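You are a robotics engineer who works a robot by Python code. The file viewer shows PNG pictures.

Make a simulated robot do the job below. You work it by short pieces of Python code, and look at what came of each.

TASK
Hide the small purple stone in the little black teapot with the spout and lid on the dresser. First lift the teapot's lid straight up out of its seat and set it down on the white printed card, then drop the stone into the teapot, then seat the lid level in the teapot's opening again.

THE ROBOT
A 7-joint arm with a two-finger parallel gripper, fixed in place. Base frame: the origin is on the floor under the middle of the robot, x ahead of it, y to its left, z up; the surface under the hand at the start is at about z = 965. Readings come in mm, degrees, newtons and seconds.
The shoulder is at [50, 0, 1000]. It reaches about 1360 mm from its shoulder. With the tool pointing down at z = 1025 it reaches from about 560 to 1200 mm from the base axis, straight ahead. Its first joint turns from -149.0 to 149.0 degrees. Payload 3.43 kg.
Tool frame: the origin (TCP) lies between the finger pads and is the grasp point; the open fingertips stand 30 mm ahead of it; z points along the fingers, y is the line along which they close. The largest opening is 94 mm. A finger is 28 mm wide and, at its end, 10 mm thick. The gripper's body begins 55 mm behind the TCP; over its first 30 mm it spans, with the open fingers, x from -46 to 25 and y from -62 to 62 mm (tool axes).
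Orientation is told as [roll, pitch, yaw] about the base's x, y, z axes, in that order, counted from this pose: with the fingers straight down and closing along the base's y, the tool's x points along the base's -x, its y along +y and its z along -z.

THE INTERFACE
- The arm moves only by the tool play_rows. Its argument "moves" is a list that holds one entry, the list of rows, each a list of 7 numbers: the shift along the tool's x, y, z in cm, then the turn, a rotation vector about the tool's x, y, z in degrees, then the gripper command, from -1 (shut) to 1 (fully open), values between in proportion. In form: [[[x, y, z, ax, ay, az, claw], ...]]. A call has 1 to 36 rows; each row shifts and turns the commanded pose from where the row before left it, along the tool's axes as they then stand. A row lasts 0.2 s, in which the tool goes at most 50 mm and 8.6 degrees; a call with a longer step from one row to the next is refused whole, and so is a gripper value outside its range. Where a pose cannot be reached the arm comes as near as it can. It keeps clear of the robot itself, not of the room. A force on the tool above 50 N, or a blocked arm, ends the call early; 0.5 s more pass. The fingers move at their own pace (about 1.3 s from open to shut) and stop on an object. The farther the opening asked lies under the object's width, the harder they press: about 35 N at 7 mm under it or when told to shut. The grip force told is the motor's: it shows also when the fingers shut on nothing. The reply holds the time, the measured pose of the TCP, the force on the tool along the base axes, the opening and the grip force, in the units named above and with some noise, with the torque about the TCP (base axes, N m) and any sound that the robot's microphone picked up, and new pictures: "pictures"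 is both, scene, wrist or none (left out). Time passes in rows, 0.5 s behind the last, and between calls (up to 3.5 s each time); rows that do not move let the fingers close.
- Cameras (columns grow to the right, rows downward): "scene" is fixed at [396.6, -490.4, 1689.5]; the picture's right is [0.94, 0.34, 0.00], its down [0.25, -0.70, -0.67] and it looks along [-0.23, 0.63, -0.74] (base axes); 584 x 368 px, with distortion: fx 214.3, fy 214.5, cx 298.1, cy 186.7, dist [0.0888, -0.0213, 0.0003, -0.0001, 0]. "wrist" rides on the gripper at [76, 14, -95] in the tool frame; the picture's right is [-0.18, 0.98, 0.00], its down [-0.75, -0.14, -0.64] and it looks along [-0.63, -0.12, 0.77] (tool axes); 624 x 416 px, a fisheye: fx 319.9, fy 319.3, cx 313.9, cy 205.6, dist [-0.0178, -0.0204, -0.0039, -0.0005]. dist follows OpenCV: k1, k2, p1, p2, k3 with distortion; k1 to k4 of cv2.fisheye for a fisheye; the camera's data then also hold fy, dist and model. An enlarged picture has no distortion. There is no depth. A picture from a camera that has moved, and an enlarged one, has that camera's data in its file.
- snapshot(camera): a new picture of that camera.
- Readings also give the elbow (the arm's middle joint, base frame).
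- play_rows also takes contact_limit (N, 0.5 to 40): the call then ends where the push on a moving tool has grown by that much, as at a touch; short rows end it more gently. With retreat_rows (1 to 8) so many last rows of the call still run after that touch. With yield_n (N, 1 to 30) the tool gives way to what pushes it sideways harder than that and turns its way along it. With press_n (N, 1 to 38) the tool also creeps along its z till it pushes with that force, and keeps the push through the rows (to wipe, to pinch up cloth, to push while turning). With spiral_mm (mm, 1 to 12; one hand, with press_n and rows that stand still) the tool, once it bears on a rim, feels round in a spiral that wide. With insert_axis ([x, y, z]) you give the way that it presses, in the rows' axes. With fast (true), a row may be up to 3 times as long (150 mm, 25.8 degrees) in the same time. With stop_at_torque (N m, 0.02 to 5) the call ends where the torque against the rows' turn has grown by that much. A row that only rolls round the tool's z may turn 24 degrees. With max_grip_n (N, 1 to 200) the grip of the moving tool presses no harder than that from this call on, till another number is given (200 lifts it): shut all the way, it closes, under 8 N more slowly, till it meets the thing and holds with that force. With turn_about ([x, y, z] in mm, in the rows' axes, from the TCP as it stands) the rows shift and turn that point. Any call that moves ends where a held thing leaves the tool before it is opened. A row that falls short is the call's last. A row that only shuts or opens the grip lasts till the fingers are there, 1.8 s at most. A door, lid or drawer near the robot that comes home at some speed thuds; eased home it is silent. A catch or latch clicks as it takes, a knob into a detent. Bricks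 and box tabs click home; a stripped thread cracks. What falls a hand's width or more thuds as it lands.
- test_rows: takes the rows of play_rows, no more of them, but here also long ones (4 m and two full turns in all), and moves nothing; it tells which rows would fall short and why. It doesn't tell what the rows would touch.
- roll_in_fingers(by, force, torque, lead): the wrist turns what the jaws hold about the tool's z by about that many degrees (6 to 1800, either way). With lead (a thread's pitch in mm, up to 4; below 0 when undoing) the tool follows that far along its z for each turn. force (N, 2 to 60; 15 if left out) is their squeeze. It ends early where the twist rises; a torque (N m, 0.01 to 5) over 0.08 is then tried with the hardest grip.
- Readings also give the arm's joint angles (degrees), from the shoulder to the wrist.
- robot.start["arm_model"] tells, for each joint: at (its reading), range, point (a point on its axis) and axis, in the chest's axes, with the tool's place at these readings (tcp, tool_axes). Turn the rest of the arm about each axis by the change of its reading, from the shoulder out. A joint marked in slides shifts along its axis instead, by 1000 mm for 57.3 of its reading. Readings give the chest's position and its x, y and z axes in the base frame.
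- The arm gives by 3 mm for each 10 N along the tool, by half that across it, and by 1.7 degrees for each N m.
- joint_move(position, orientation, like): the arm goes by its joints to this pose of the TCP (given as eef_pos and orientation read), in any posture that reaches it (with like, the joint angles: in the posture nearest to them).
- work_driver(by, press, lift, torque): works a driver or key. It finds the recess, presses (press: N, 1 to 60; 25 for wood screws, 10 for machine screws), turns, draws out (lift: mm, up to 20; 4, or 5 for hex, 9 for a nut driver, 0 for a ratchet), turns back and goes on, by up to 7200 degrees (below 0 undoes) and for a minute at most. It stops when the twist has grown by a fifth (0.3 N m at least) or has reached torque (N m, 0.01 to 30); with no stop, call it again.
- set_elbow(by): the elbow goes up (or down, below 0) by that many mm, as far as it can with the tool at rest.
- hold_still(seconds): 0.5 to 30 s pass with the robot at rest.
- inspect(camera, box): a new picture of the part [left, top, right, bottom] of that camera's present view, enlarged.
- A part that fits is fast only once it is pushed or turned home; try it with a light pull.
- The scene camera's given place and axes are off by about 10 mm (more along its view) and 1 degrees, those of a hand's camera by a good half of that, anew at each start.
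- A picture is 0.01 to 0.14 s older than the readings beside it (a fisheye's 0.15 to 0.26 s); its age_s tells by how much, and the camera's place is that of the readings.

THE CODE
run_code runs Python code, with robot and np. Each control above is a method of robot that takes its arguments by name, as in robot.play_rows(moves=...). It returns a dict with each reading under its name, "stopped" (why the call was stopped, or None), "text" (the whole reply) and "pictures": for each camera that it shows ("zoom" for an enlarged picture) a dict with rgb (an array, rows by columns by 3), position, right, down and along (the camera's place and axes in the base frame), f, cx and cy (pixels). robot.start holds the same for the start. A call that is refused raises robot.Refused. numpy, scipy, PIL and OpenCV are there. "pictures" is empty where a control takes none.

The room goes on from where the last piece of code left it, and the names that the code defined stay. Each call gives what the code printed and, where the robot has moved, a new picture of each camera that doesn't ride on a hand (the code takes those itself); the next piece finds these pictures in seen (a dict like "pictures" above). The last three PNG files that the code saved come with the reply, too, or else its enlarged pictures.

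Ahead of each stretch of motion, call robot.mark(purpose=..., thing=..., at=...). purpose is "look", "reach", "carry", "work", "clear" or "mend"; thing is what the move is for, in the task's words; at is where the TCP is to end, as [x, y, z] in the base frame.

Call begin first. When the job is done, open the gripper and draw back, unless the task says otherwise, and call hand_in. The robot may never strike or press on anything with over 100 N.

Request:
begin()

```text
The code runs in /workdir/runs/start0.
t: 0.0
eef_pos: [451.2, 878.1, 1231.1]
orientation: [0.0, 0.0, -0.1]
contact_force: [-0.2, -0.5, -0.1]
moment: [-0.02, 0.0, 0.01]
finger_gap: 93.8
grip_force: 0.0
joint angles: [-65.5, 114.1, 14.3, 17.6, 0.0, -114.1, 65.5]
elbow: [413.9, 795.6, 1394.0]
chest position: [-0.4, -0.1, 1000.0]
chest axes: [[1.0, -0.0002, 0.0], [0.0002, 1.0, 0.0], [0.0, 0.0, 1.0]]
at 0 s; pictures: scene
```

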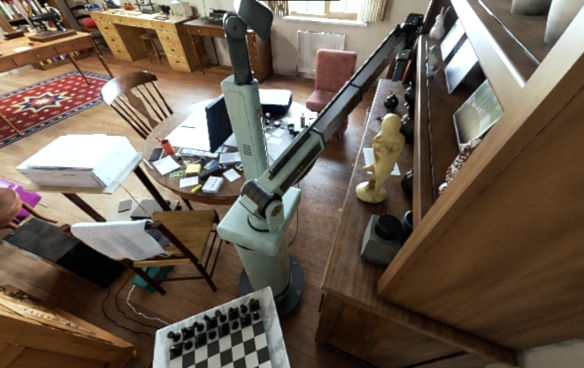

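```python
from PIL import Image
print(robot.start.keys())
print(robot.start['arm_model'])
print(robot.start['text'])
r=robot.snapshot(camera='wrist')
w=r['pictures']['wrist']; print({k:v for k,v in w.items() if k!='rgb'})
Image.fromarray(w['rgb']).resize((1248,832),Image.LANCZOS).save('w0.png')
W0=w
r=robot.inspect(camera='scene',box=[340,60,460,200])
z=r['pictures']['zoom'];print({k:v for k,v in z.items() if k!='rgb'}, z['rgb'].shape)
Image.fromarray(z['rgb']).save('z0.png')
r=robot.inspect(camera='scene',box=[340,140,480,280])
z=r['pictures']['zoom'];
Image.fromarray(z['rgb']).save('z1.png')
```

```text
dict_keys(['stopped', 'text', 't', 'eef_pos', 'orientation', 'contact_force', 'moment', 'finger_gap', 'grip_force', 'joint angles', 'elbow', 'chest position', 'chest axes', 'pictures', 'arm_model'])
{'at': [-65.47, 114.06, 14.32, 17.65, 0.0, -114.06, 65.48], 'range': [[-147.0, 147.0], [38.0, 138.0], [0.0, 19.0], [0.0, 19.0], [-164.0, 164.0], [-115.0, 115.0], [-172.0, 172.0]], 'point': [[50.0, 0.0, -130.0], [50.0, 0.0, 0.0], [288.8, 523.3, 256.8], [413.2, 795.8, 390.5], [413.2, 795.8, 390.5], [451.1, 878.9, 431.3], [451.1, 878.9, 366.3]], 'axis': [[0.0, 0.0, -1.0], [0.9097, -0.4152, 0.0], [0.3791, 0.8307, 0.4076], [0.3791, 0.8307, 0.4076], [0.3791, 0.8307, 0.4076], [0.9097, -0.4152, 0.0], [0.0, -0.0001, -1.0]], 'slides': [False, False, True, True, False, False, False], 'tcp': [451.1, 878.9, 231.3], 'tool_axes': [[-1.0, 0.0002, 0.0], [0.0002, 1.0, -0.0001], [0.0, -0.0001, -1.0]]}
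t: 0.0
eef_pos: [451.2, 878.1, 1231.1]
orientation: [0.0, 0.0, -0.1]
contact_force: [-0.2, -0.5, -0.1]
moment: [-0.02, 0.0, 0.01]
finger_gap: 93.8
grip_force: 0.0
joint angles: [-65.5, 114.1, 14.3, 17.6, 0.0, -114.1, 65.5]
elbow: [413.9, 795.6, 1394.0]
chest position: [-0.4, -0.1, 1000.0]
chest axes: [[1.0, -0.0002, 0.0], [0.0002, 1.0, 0.0], [0.0, 0.0, 1.0]]
{'position': array([ 376.1,  893.9, 1325.2]), 'right': array([1.857e-01, 9.826e-01, 8.000e-04]), 'down': array([ 0.7531, -0.1428,  0.6422]), 'along': array([ 0.6312, -0.1187, -0.7665]), 'f': 319.9, 'cx': 313.9, 'cy': 205.6, 'fy': 319.3, 'dist': array([-0.0178, -0.0204, -0.0039, -0.0005]), 'model': 'fisheye', 'age_s': 0.173}
{'position': array([ 396.6, -490.4, 1689.5]), 'right': array([0.9422, 0.3351, 0.    ]), 'down': array([ 0.2481, -0.6974, -0.6724]), 'along': array([-0.2253,  0.6335, -0.7402]), 'f': 585.4, 'cx': 23.9, 'cy': 336.0, 'age_s': 0.042} (372, 584, 3)
at 0 s; pictures: w0.png, z0.png, z1.png
```

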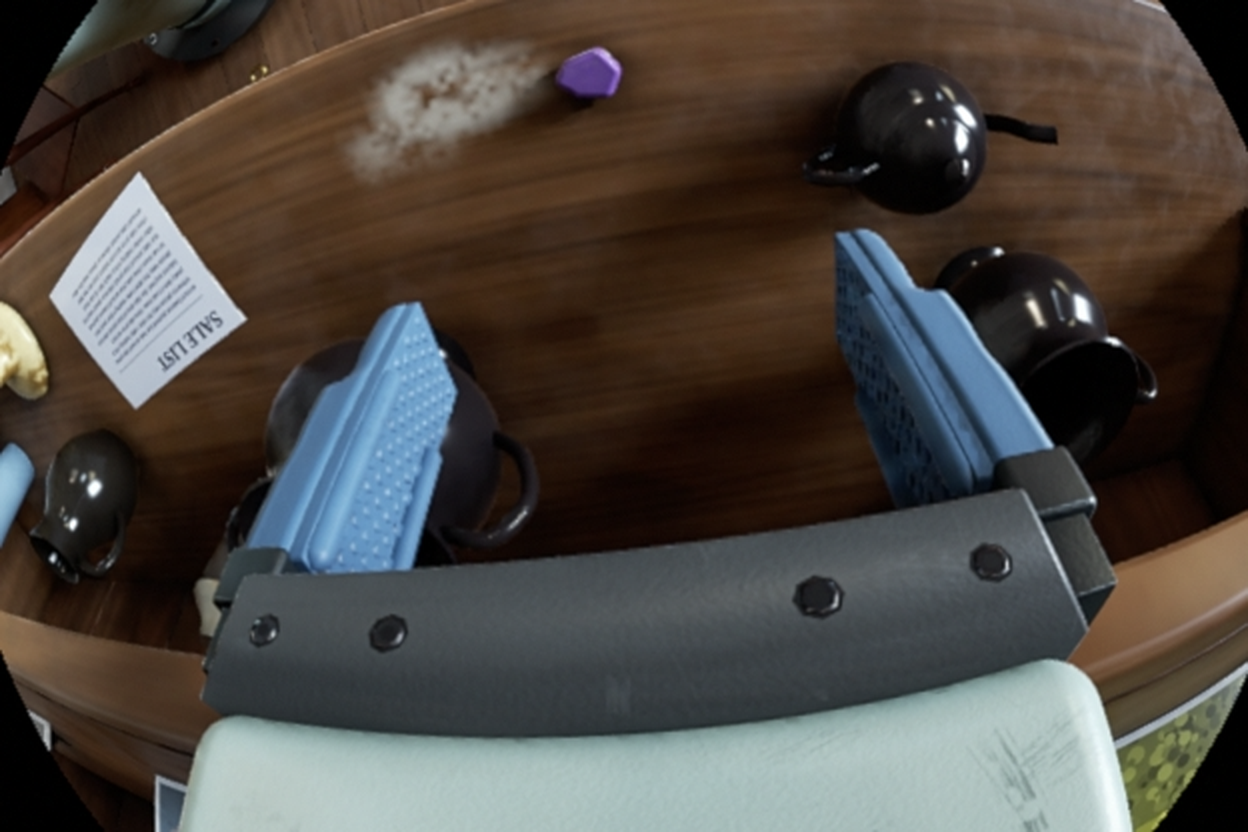

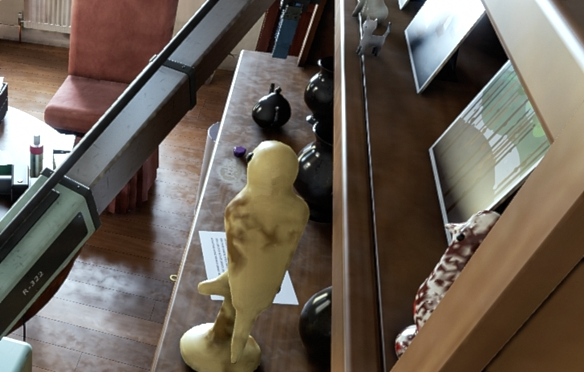

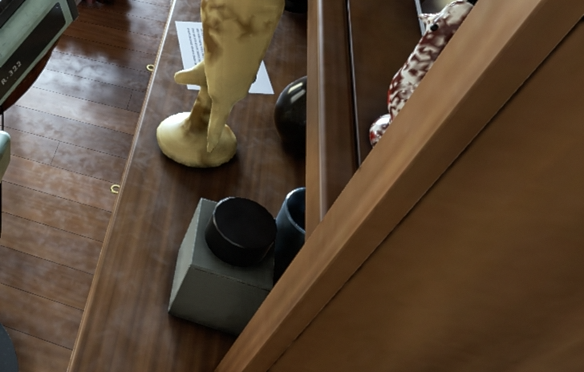

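```python
def zoom(cam,box,name,scale=2):
    r=robot.inspect(camera=cam,box=box)
    z=r['pictures']['zoom']
    im=Image.fromarray(z['rgb']); im=im.resize((im.width*scale,im.height*scale),Image.LANCZOS); im.save(name)
    return z
Z1=zoom('wrist',[390,10,550,120],'a.png')
Z2=zoom('scene',[372,75,432,135],'b.png')
Z3=zoom('wrist',[90,140,290,310],'c.png')
for z in (Z1,Z2,Z3): print({k:v for k,v in z.items() if k!='rgb'}, z['rgb'].shape)
```

```text
{'position': array([ 376.1,  893.9, 1325.2]), 'right': array([1.857e-01, 9.826e-01, 8.000e-04]), 'down': array([ 0.7531, -0.1428,  0.6422]), 'along': array([ 0.6312, -0.1187, -0.7665]), 'f': 653.6, 'cx': -163.1, 'cy': 730.2, 'age_s': 0.173} (624, 624, 3)
{'position': array([ 396.6, -490.4, 1689.5]), 'right': array([0.9422, 0.3351, 0.    ]), 'down': array([ 0.2481, -0.6974, -0.6724]), 'along': array([-0.2253,  0.6335, -0.7402]), 'f': 1364.5, 'cx': -349.1, 'cy': 690.4, 'age_s': 0.042} (372, 584, 3)
{'position': array([ 376.1,  893.9, 1325.2]), 'right': array([1.857e-01, 9.826e-01, 8.000e-04]), 'down': array([ 0.7531, -0.1428,  0.6422]), 'along': array([ 0.6312, -0.1187, -0.7665]), 'f': 746.5, 'cx': 679.9, 'cy': 249.3, 'age_s': 0.173} (624, 624, 3)
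at 0 s; pictures: a.png, b.png, c.png
```

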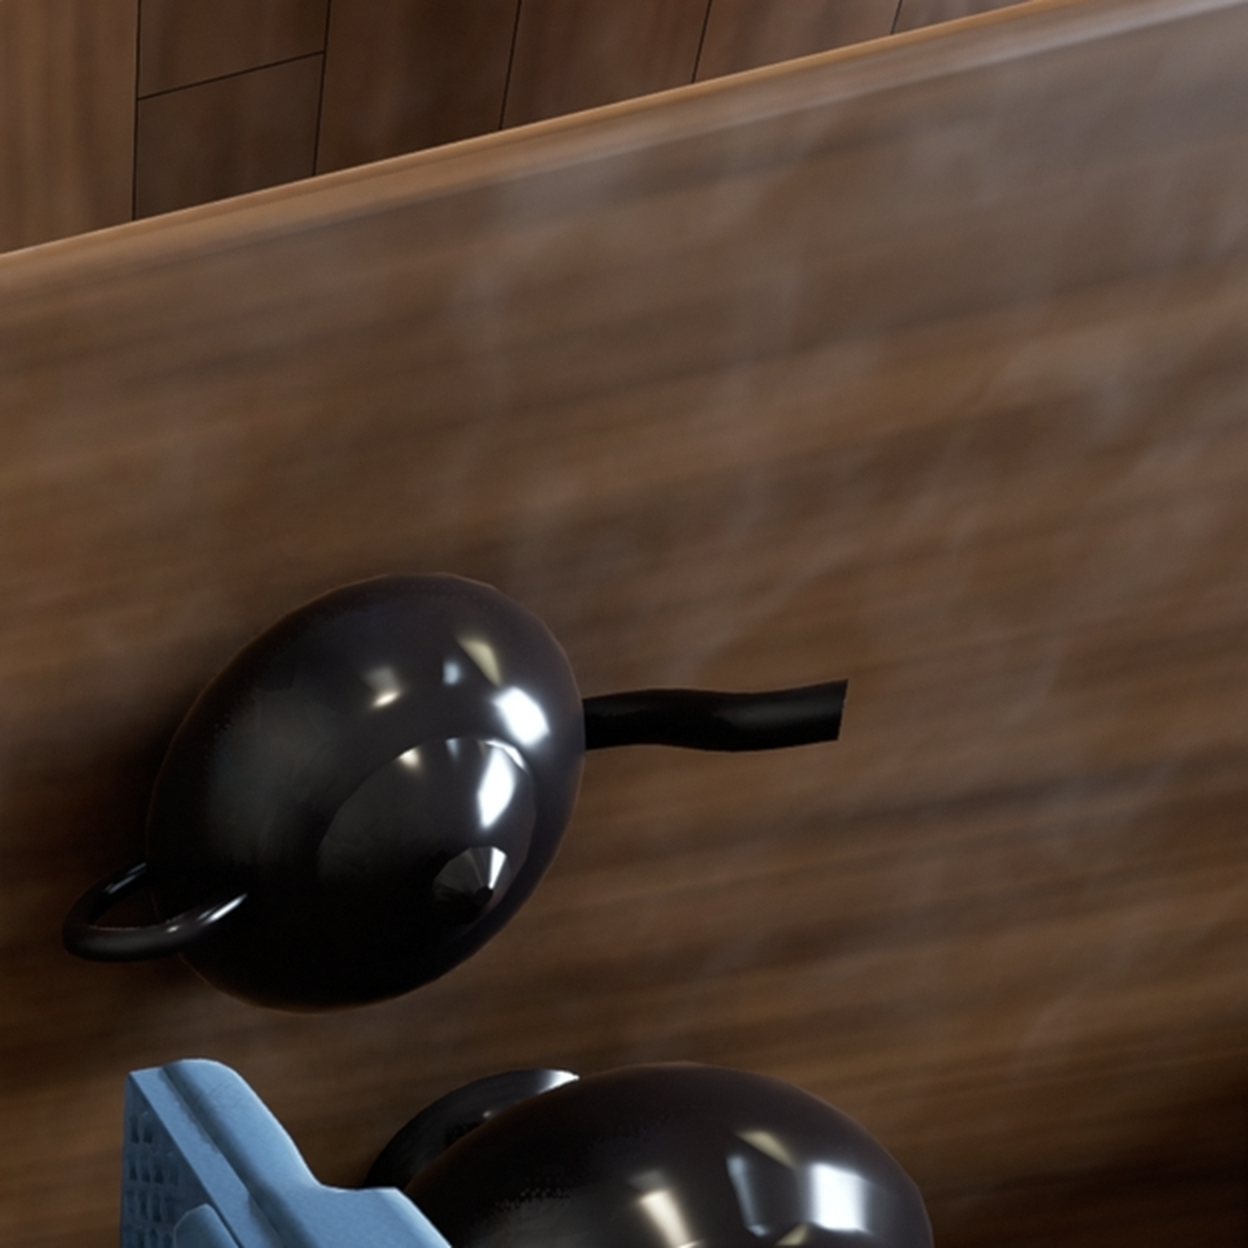

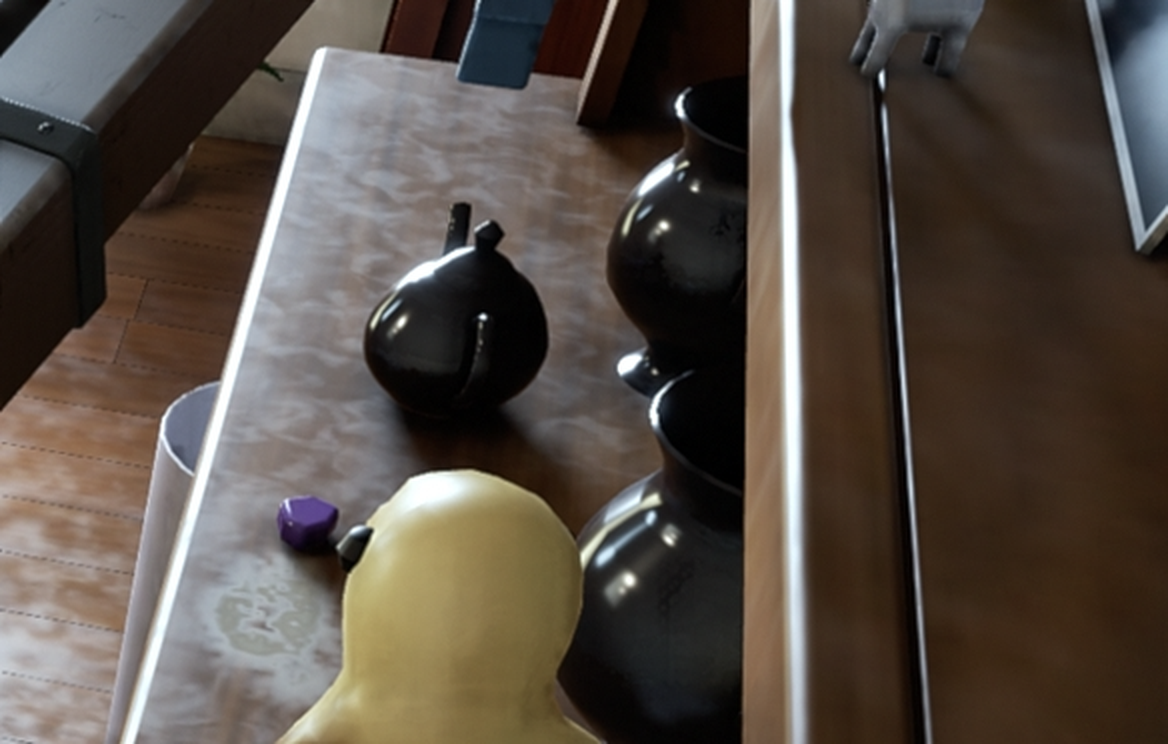

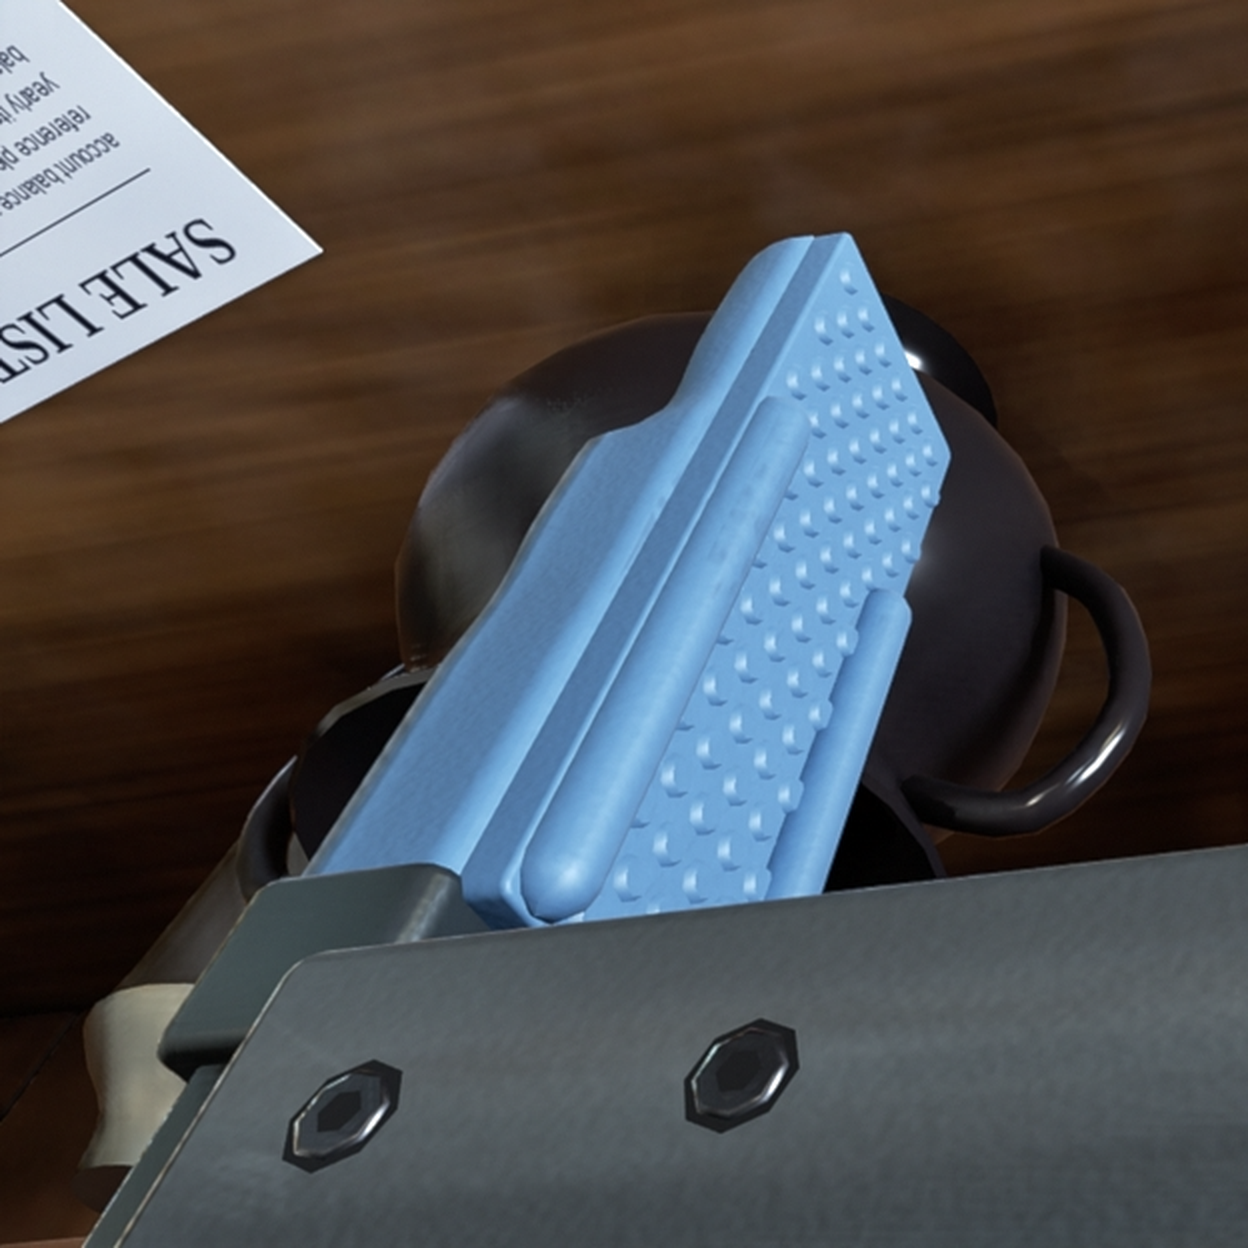

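```python
import cv2
from scipy.spatial.transform import Rotation as Rot
def ray(p,u,v):
    if 'dist' in p and p.get('dist') is not None:
        K=np.array([[p['f'],0,p['cx']],[0,p.get('fy',p['f']),p['cy']],[0,0,1.]])
        pt=np.array([[[u,v]]],float)
        if p.get('model')=='fisheye': x,y=cv2.fisheye.undistortPoints(pt,K,np.array(p['dist'],float))[0,0]
        else: x,y=cv2.undistortPoints(pt,K,np.array(p['dist'],float))[0,0]
    else:
        x=(u-p['cx'])/p['f']; y=(v-p['cy'])/p['f']
    d=np.array(p['along'])+x*np.array(p['right'])+y*np.array(p['down'])
    return np.array(p['position'],float),d/np.linalg.norm(d)
def onz(p,u,v,z):
    o,d=ray(p,u,v); return o+d*(z-o[2])/d[2]
def tri(*rs):
    A=np.zeros((3,3));b=np.zeros(3)
    for o,d in rs:
        M=np.eye(3)-np.outer(d,d);A+=M;b+=M@o
    x=np.linalg.solve(A,b)
    return x,[float(np.linalg.norm(np.cross(x-o,d))) for o,d in rs]
def proj(p,X):
    X=np.atleast_2d(np.array(X,float))-np.array(p['position'])
    c=np.stack([X@np.array(p['right']),X@np.array(p['down']),X@np.array(p['along'])],1)
    if p.get('dist') is not None:
        K=np.array([[p['f'],0,p['cx']],[0,p.get('fy',p['f']),p['cy']],[0,0,1.]])
        if p.get('model')=='fisheye': return cv2.fisheye.projectPoints(c[None],np.zeros(3),np.zeros(3),K,np.array(p['dist'],float))[0][0]
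        return cv2.projectPoints(c,np.zeros(3),np.zeros(3),K,np.array(p['dist'],float))[0][:,0]
    return np.stack([p['cx']+p['f']*c[:,0]/c[:,2],p['cy']+p['f']*c[:,1]/c[:,2]],1)
np.set_printoptions(precision=1,suppress=True)
print('knob top',tri(ray(Z1,242.5,446),ray(Z2,245,110)))
print('spout tip',tri(ray(Z1,421,355),ray(Z2,230,103)))
print('stone',tri(ray(W0,295,37),ray(Z2,153.5,261)))
for uv in [(138,172),(50,296),(136,408),(247,319)]:
    print('card',onz(W0,uv[0]/2,uv[1]/2,965))
print('stone',onz(W0,295,37,975))
def zoomg(cam,box,name,scale=2,g=0.6):
    r=robot.inspect(camera=cam,box=box)
    z=r['pictures']['zoom']
    a=(255*(z['rgb']/255.)**g).astype(np.uint8)
    im=Image.fromarray(a); im=im.resize((im.width*scale,im.height*scale),Image.LANCZOS); im.save(name)
    return z
Z4=zoomg('wrist',[435,45,500,110],'a.png')
Z5=zoomg('scene',[380,88,404,112],'b.png')
Z6=zoomg('wrist',[270,12,320,62],'c.png',g=1)
for z in (Z4,Z5,Z6): print({k:v for k,v in z.items() if k in('f','cx','cy')}, z['rgb'].shape)
```

```text
knob top (array([ 502.2, 1050.6, 1034.8]), [9.080886651550218, 9.080886651550475])
spout tip (array([ 489.8, 1135.7, 1004.2]), [10.033663969361953, 10.03366396936179])
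stone (array([445.1, 862.1, 955.3]), [12.170571976567075, 12.170571976566986])
card [386.9 534.7 965. ]
card [438.7 344.1 965. ]
card [582.  381.3 965. ]
card [531.1 575.  965. ]
stone [429.8 863.5 975. ]
{'f': 1828.1, 'cx': -756.5, 'cy': 1207.4} (624, 624, 3)
{'f': 3411.4, 'cx': -1162.3, 'cy': 1527.7} (372, 584, 3)
{'f': 2327.8, 'cx': 473.0, 'cy': 1701.3} (624, 624, 3)
at 0 s; pictures: a.png, b.png, c.png
```

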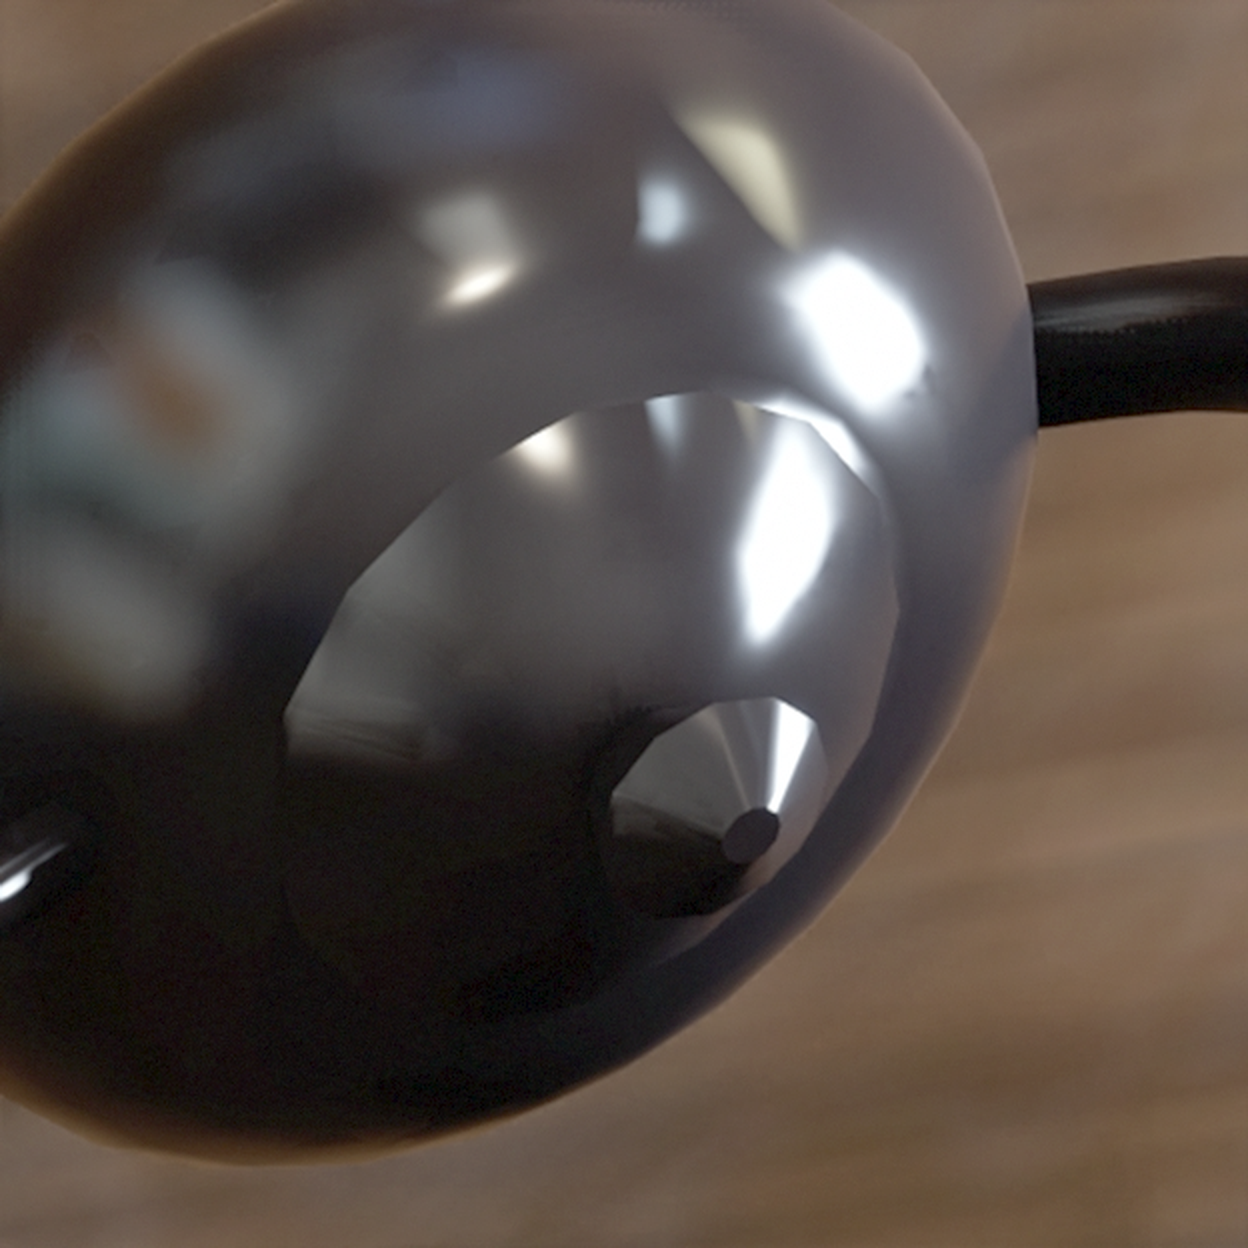

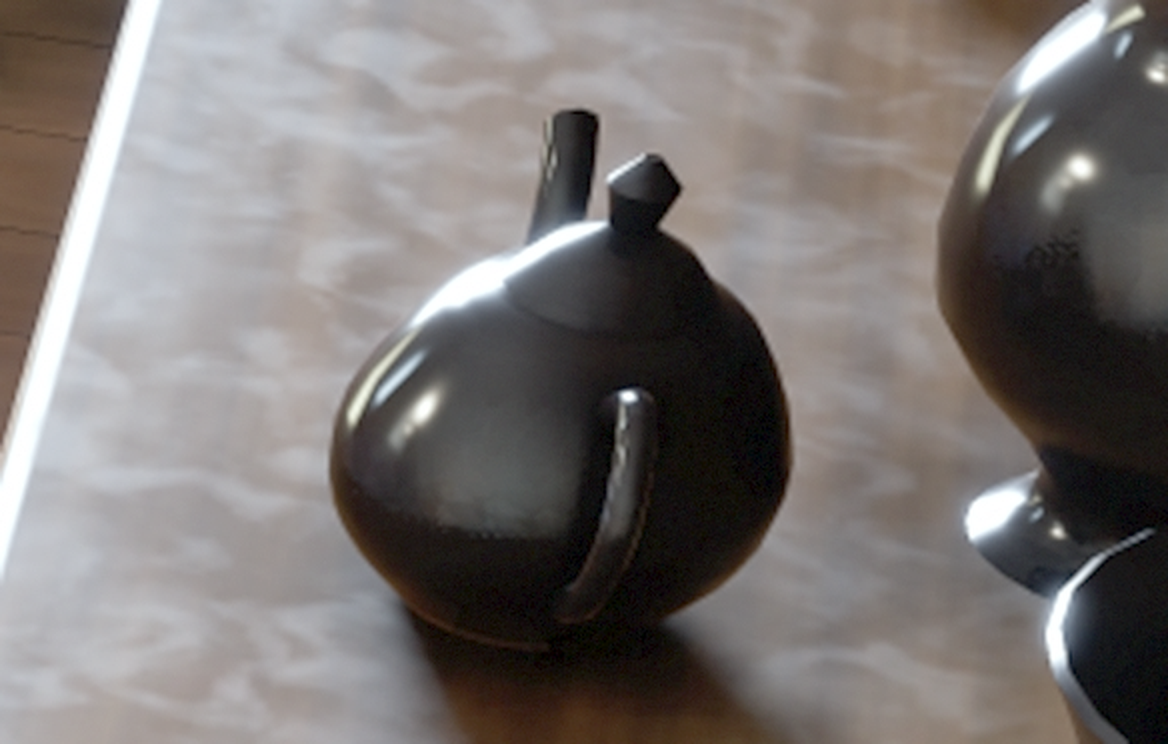

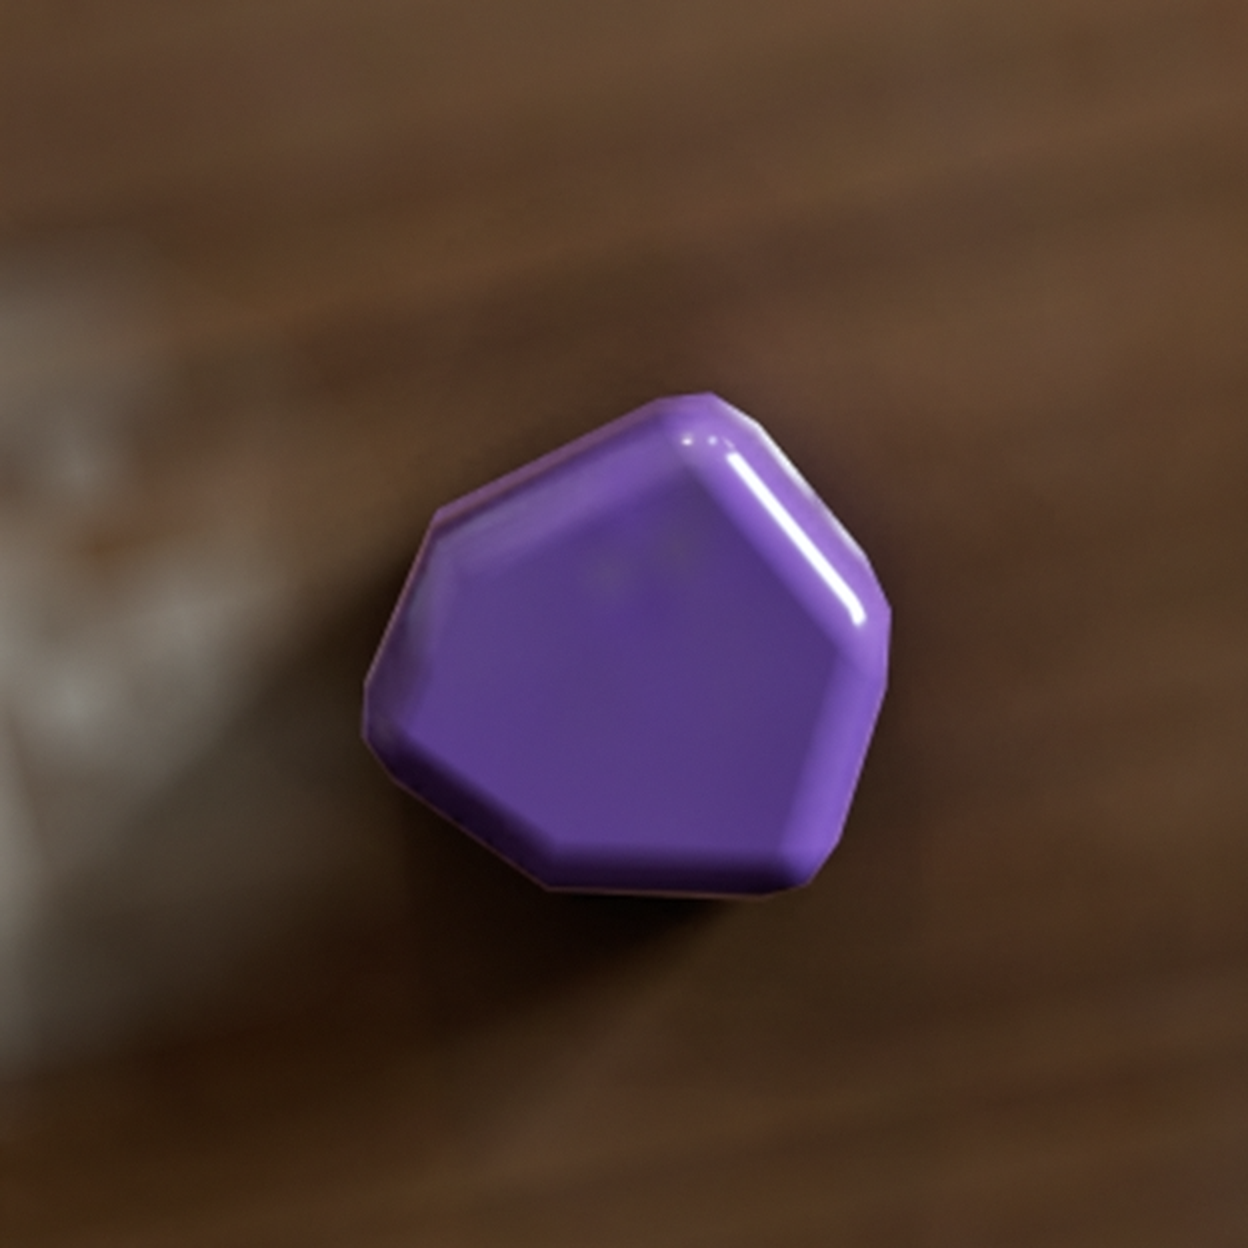

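```python
Z7=zoomg('scene',[370,110,386,126],'a.png',g=0.8)
Z8=zoomg('scene',[345,105,425,210],'b.png',g=0.8)
Z9=zoomg('wrist',[0,70,140,230],'c.png',g=0.8)
for z in (Z7,Z8,Z9): print({k:v for k,v in z.items() if k in('f','cx','cy')}, z['rgb'].shape)
pts=[(437,512),(365,685),(363,737),(390,778),(548,890),(765,898),(808,886),(840,845),(888,680),(890,608),(866,556),(757,422),(712,393),(658,399)]
for p in pts: print(p,onz(Z6,p[0]/2,p[1]/2,980))
```

```text
{'f': 3599.6, 'cx': -1024.3, 'cy': 1316.8} (372, 584, 3)
{'f': 770.4, 'cx': -12.9, 'cy': 288.9} (372, 584, 3)
{'f': 274.3, 'cx': 588.0, 'cy': 588.0} (624, 624, 3)
(437, 512) [418.6 853.2 980. ]
(365, 685) [427.  846.1 980. ]
(363, 737) [429.9 845.2 980. ]
(390, 778) [432.5 846.3 980. ]
(548, 890) [440.9 854.9 980. ]
(765, 898) [444. 869. 980.]
(808, 886) [443.9 872.  980. ]
(840, 845) [441.9 874.6 980. ]
(888, 680) [433.1 879.6 980. ]
(890, 608) [429.1 880.5 980. ]
(866, 556) [426.  879.5 980. ]
(757, 422) [417.6 874.2 980. ]
(712, 393) [415.5 871.8 980. ]
(658, 399) [415.2 868.4 980. ]
at 0 s; pictures: a.png, b.png, c.png
```

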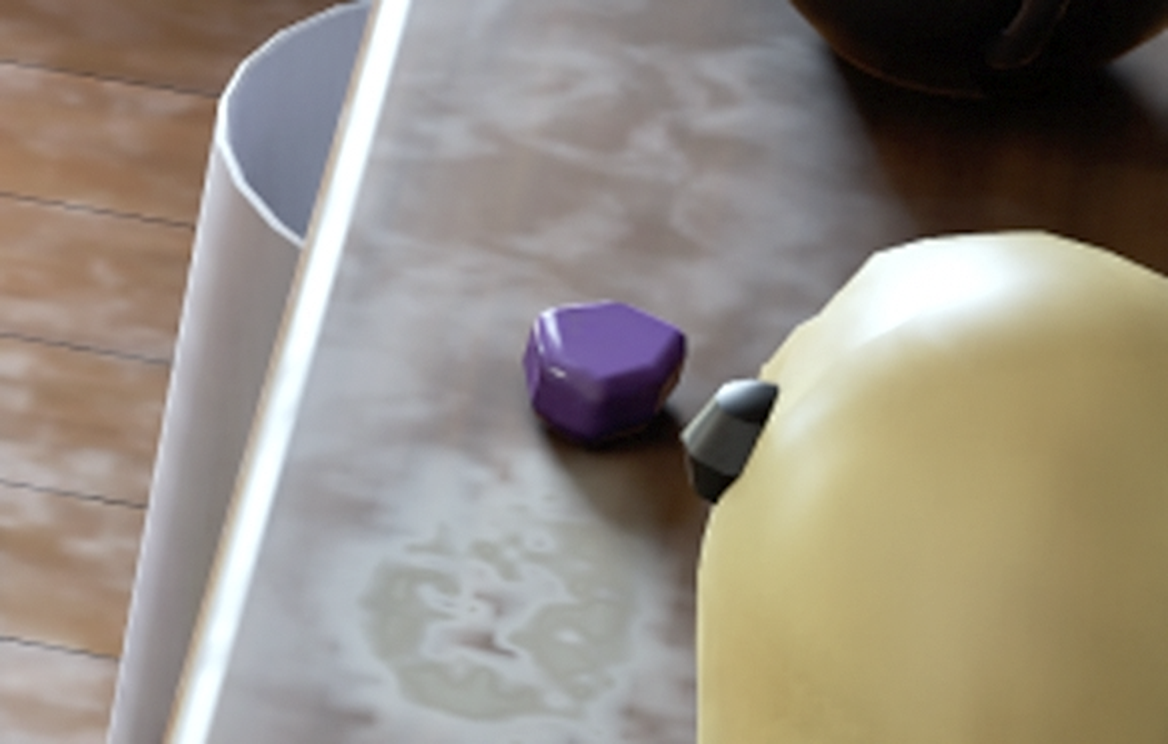

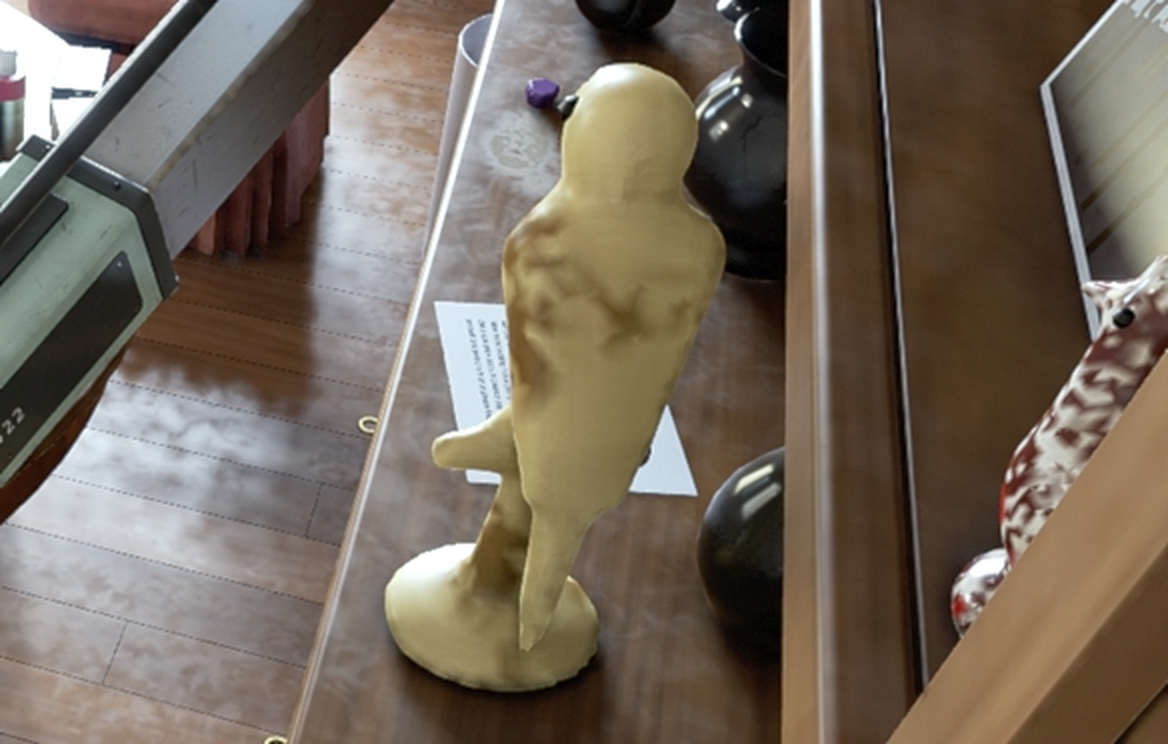

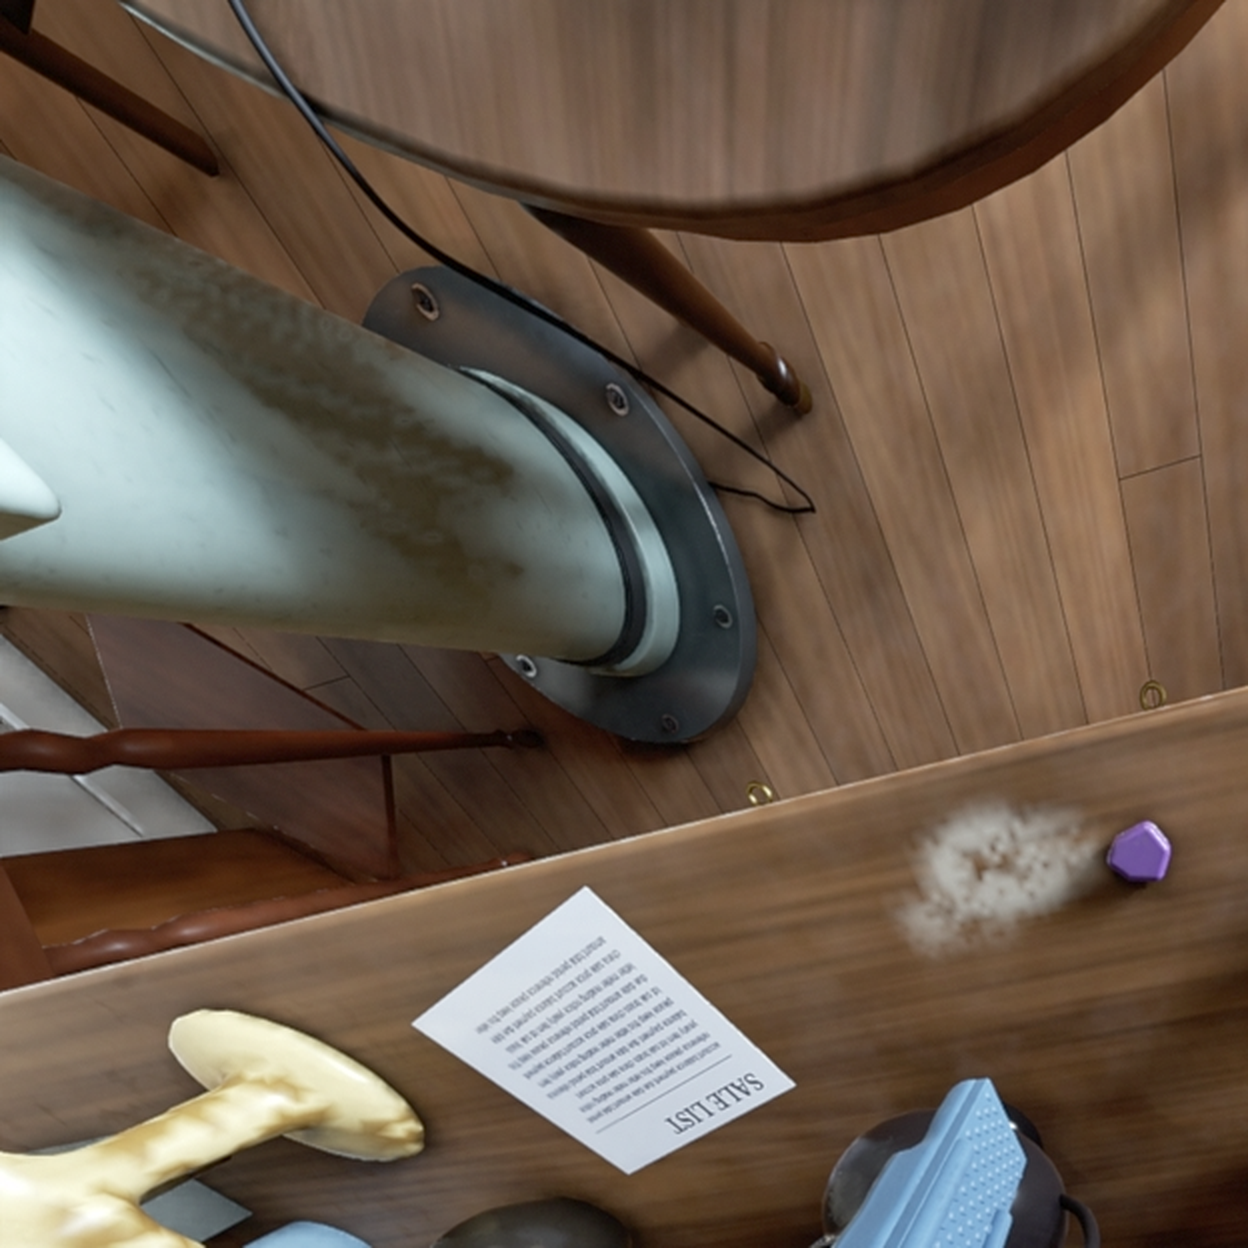

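```python
cw=[(586,886),(412,1024),(628,1175),(796,1085)]
cs=[(434,302),(467,482),(697,495)]
for i,p in enumerate(cw):
    print(onz(Z9,p[0]/2,p[1]/2,965), onz(Z8,cs[i][0]/2,cs[i][1]/2,965) if i<3 else None)
for p in [(168,1035),(205,1010),(330,1047),(424,1140),(370,1161)]: print('statue base w',onz(Z9,p[0]/2,p[1]/2,970))
for p in [(385,600),(490,690),(598,635),(450,545)]: print('statue base s',onz(Z8,p[0]/2,p[1]/2,970))
Z10=zoomg('wrist',[0,150,50,330],'a.png',g=0.8)
Z11=zoomg('wrist',[440,100,624,330],'b.png',g=0.7)
Z12=zoomg('scene',[370,0,450,110],'c.png',g=0.7)
for z in (Z10,Z11,Z12): print({k:v for k,v in z.items() if k in('f','cx','cy')}, z['rgb'].shape)
```

```text
[387.  535.9 965. ] [410.  512.9 965. ]
[438.5 342.5 965. ] [459.5 322.9 965. ]
[584.4 378.3 965. ] [605.9 361.8 965. ]
[531.8 574.1 965. ] None
statue base w [412.8 175.4 970. ]
statue base w [403.7 224.  970. ]
statue base w [441.  275.2 970. ]
statue base w [519.6 255.1 970. ]
statue base w [528.9 188.9 970. ]
statue base s [424.9 193.5 970. ]
statue base s [495.2 143.2 970. ]
statue base s [552.1 208.5 970. ]
statue base s [456.4 254.8 970. ]
{'f': 254.8, 'cx': 546.3, 'cy': 77.4} (624, 624, 3)
{'f': 424.5, 'cx': -177.5, 'cy': 280.8} (624, 624, 3)
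{'f': 772.7, 'cx': -93.2, 'cy': 636.9} (372, 584, 3)
at 0 s; pictures: a.png, b.png, c.png
```

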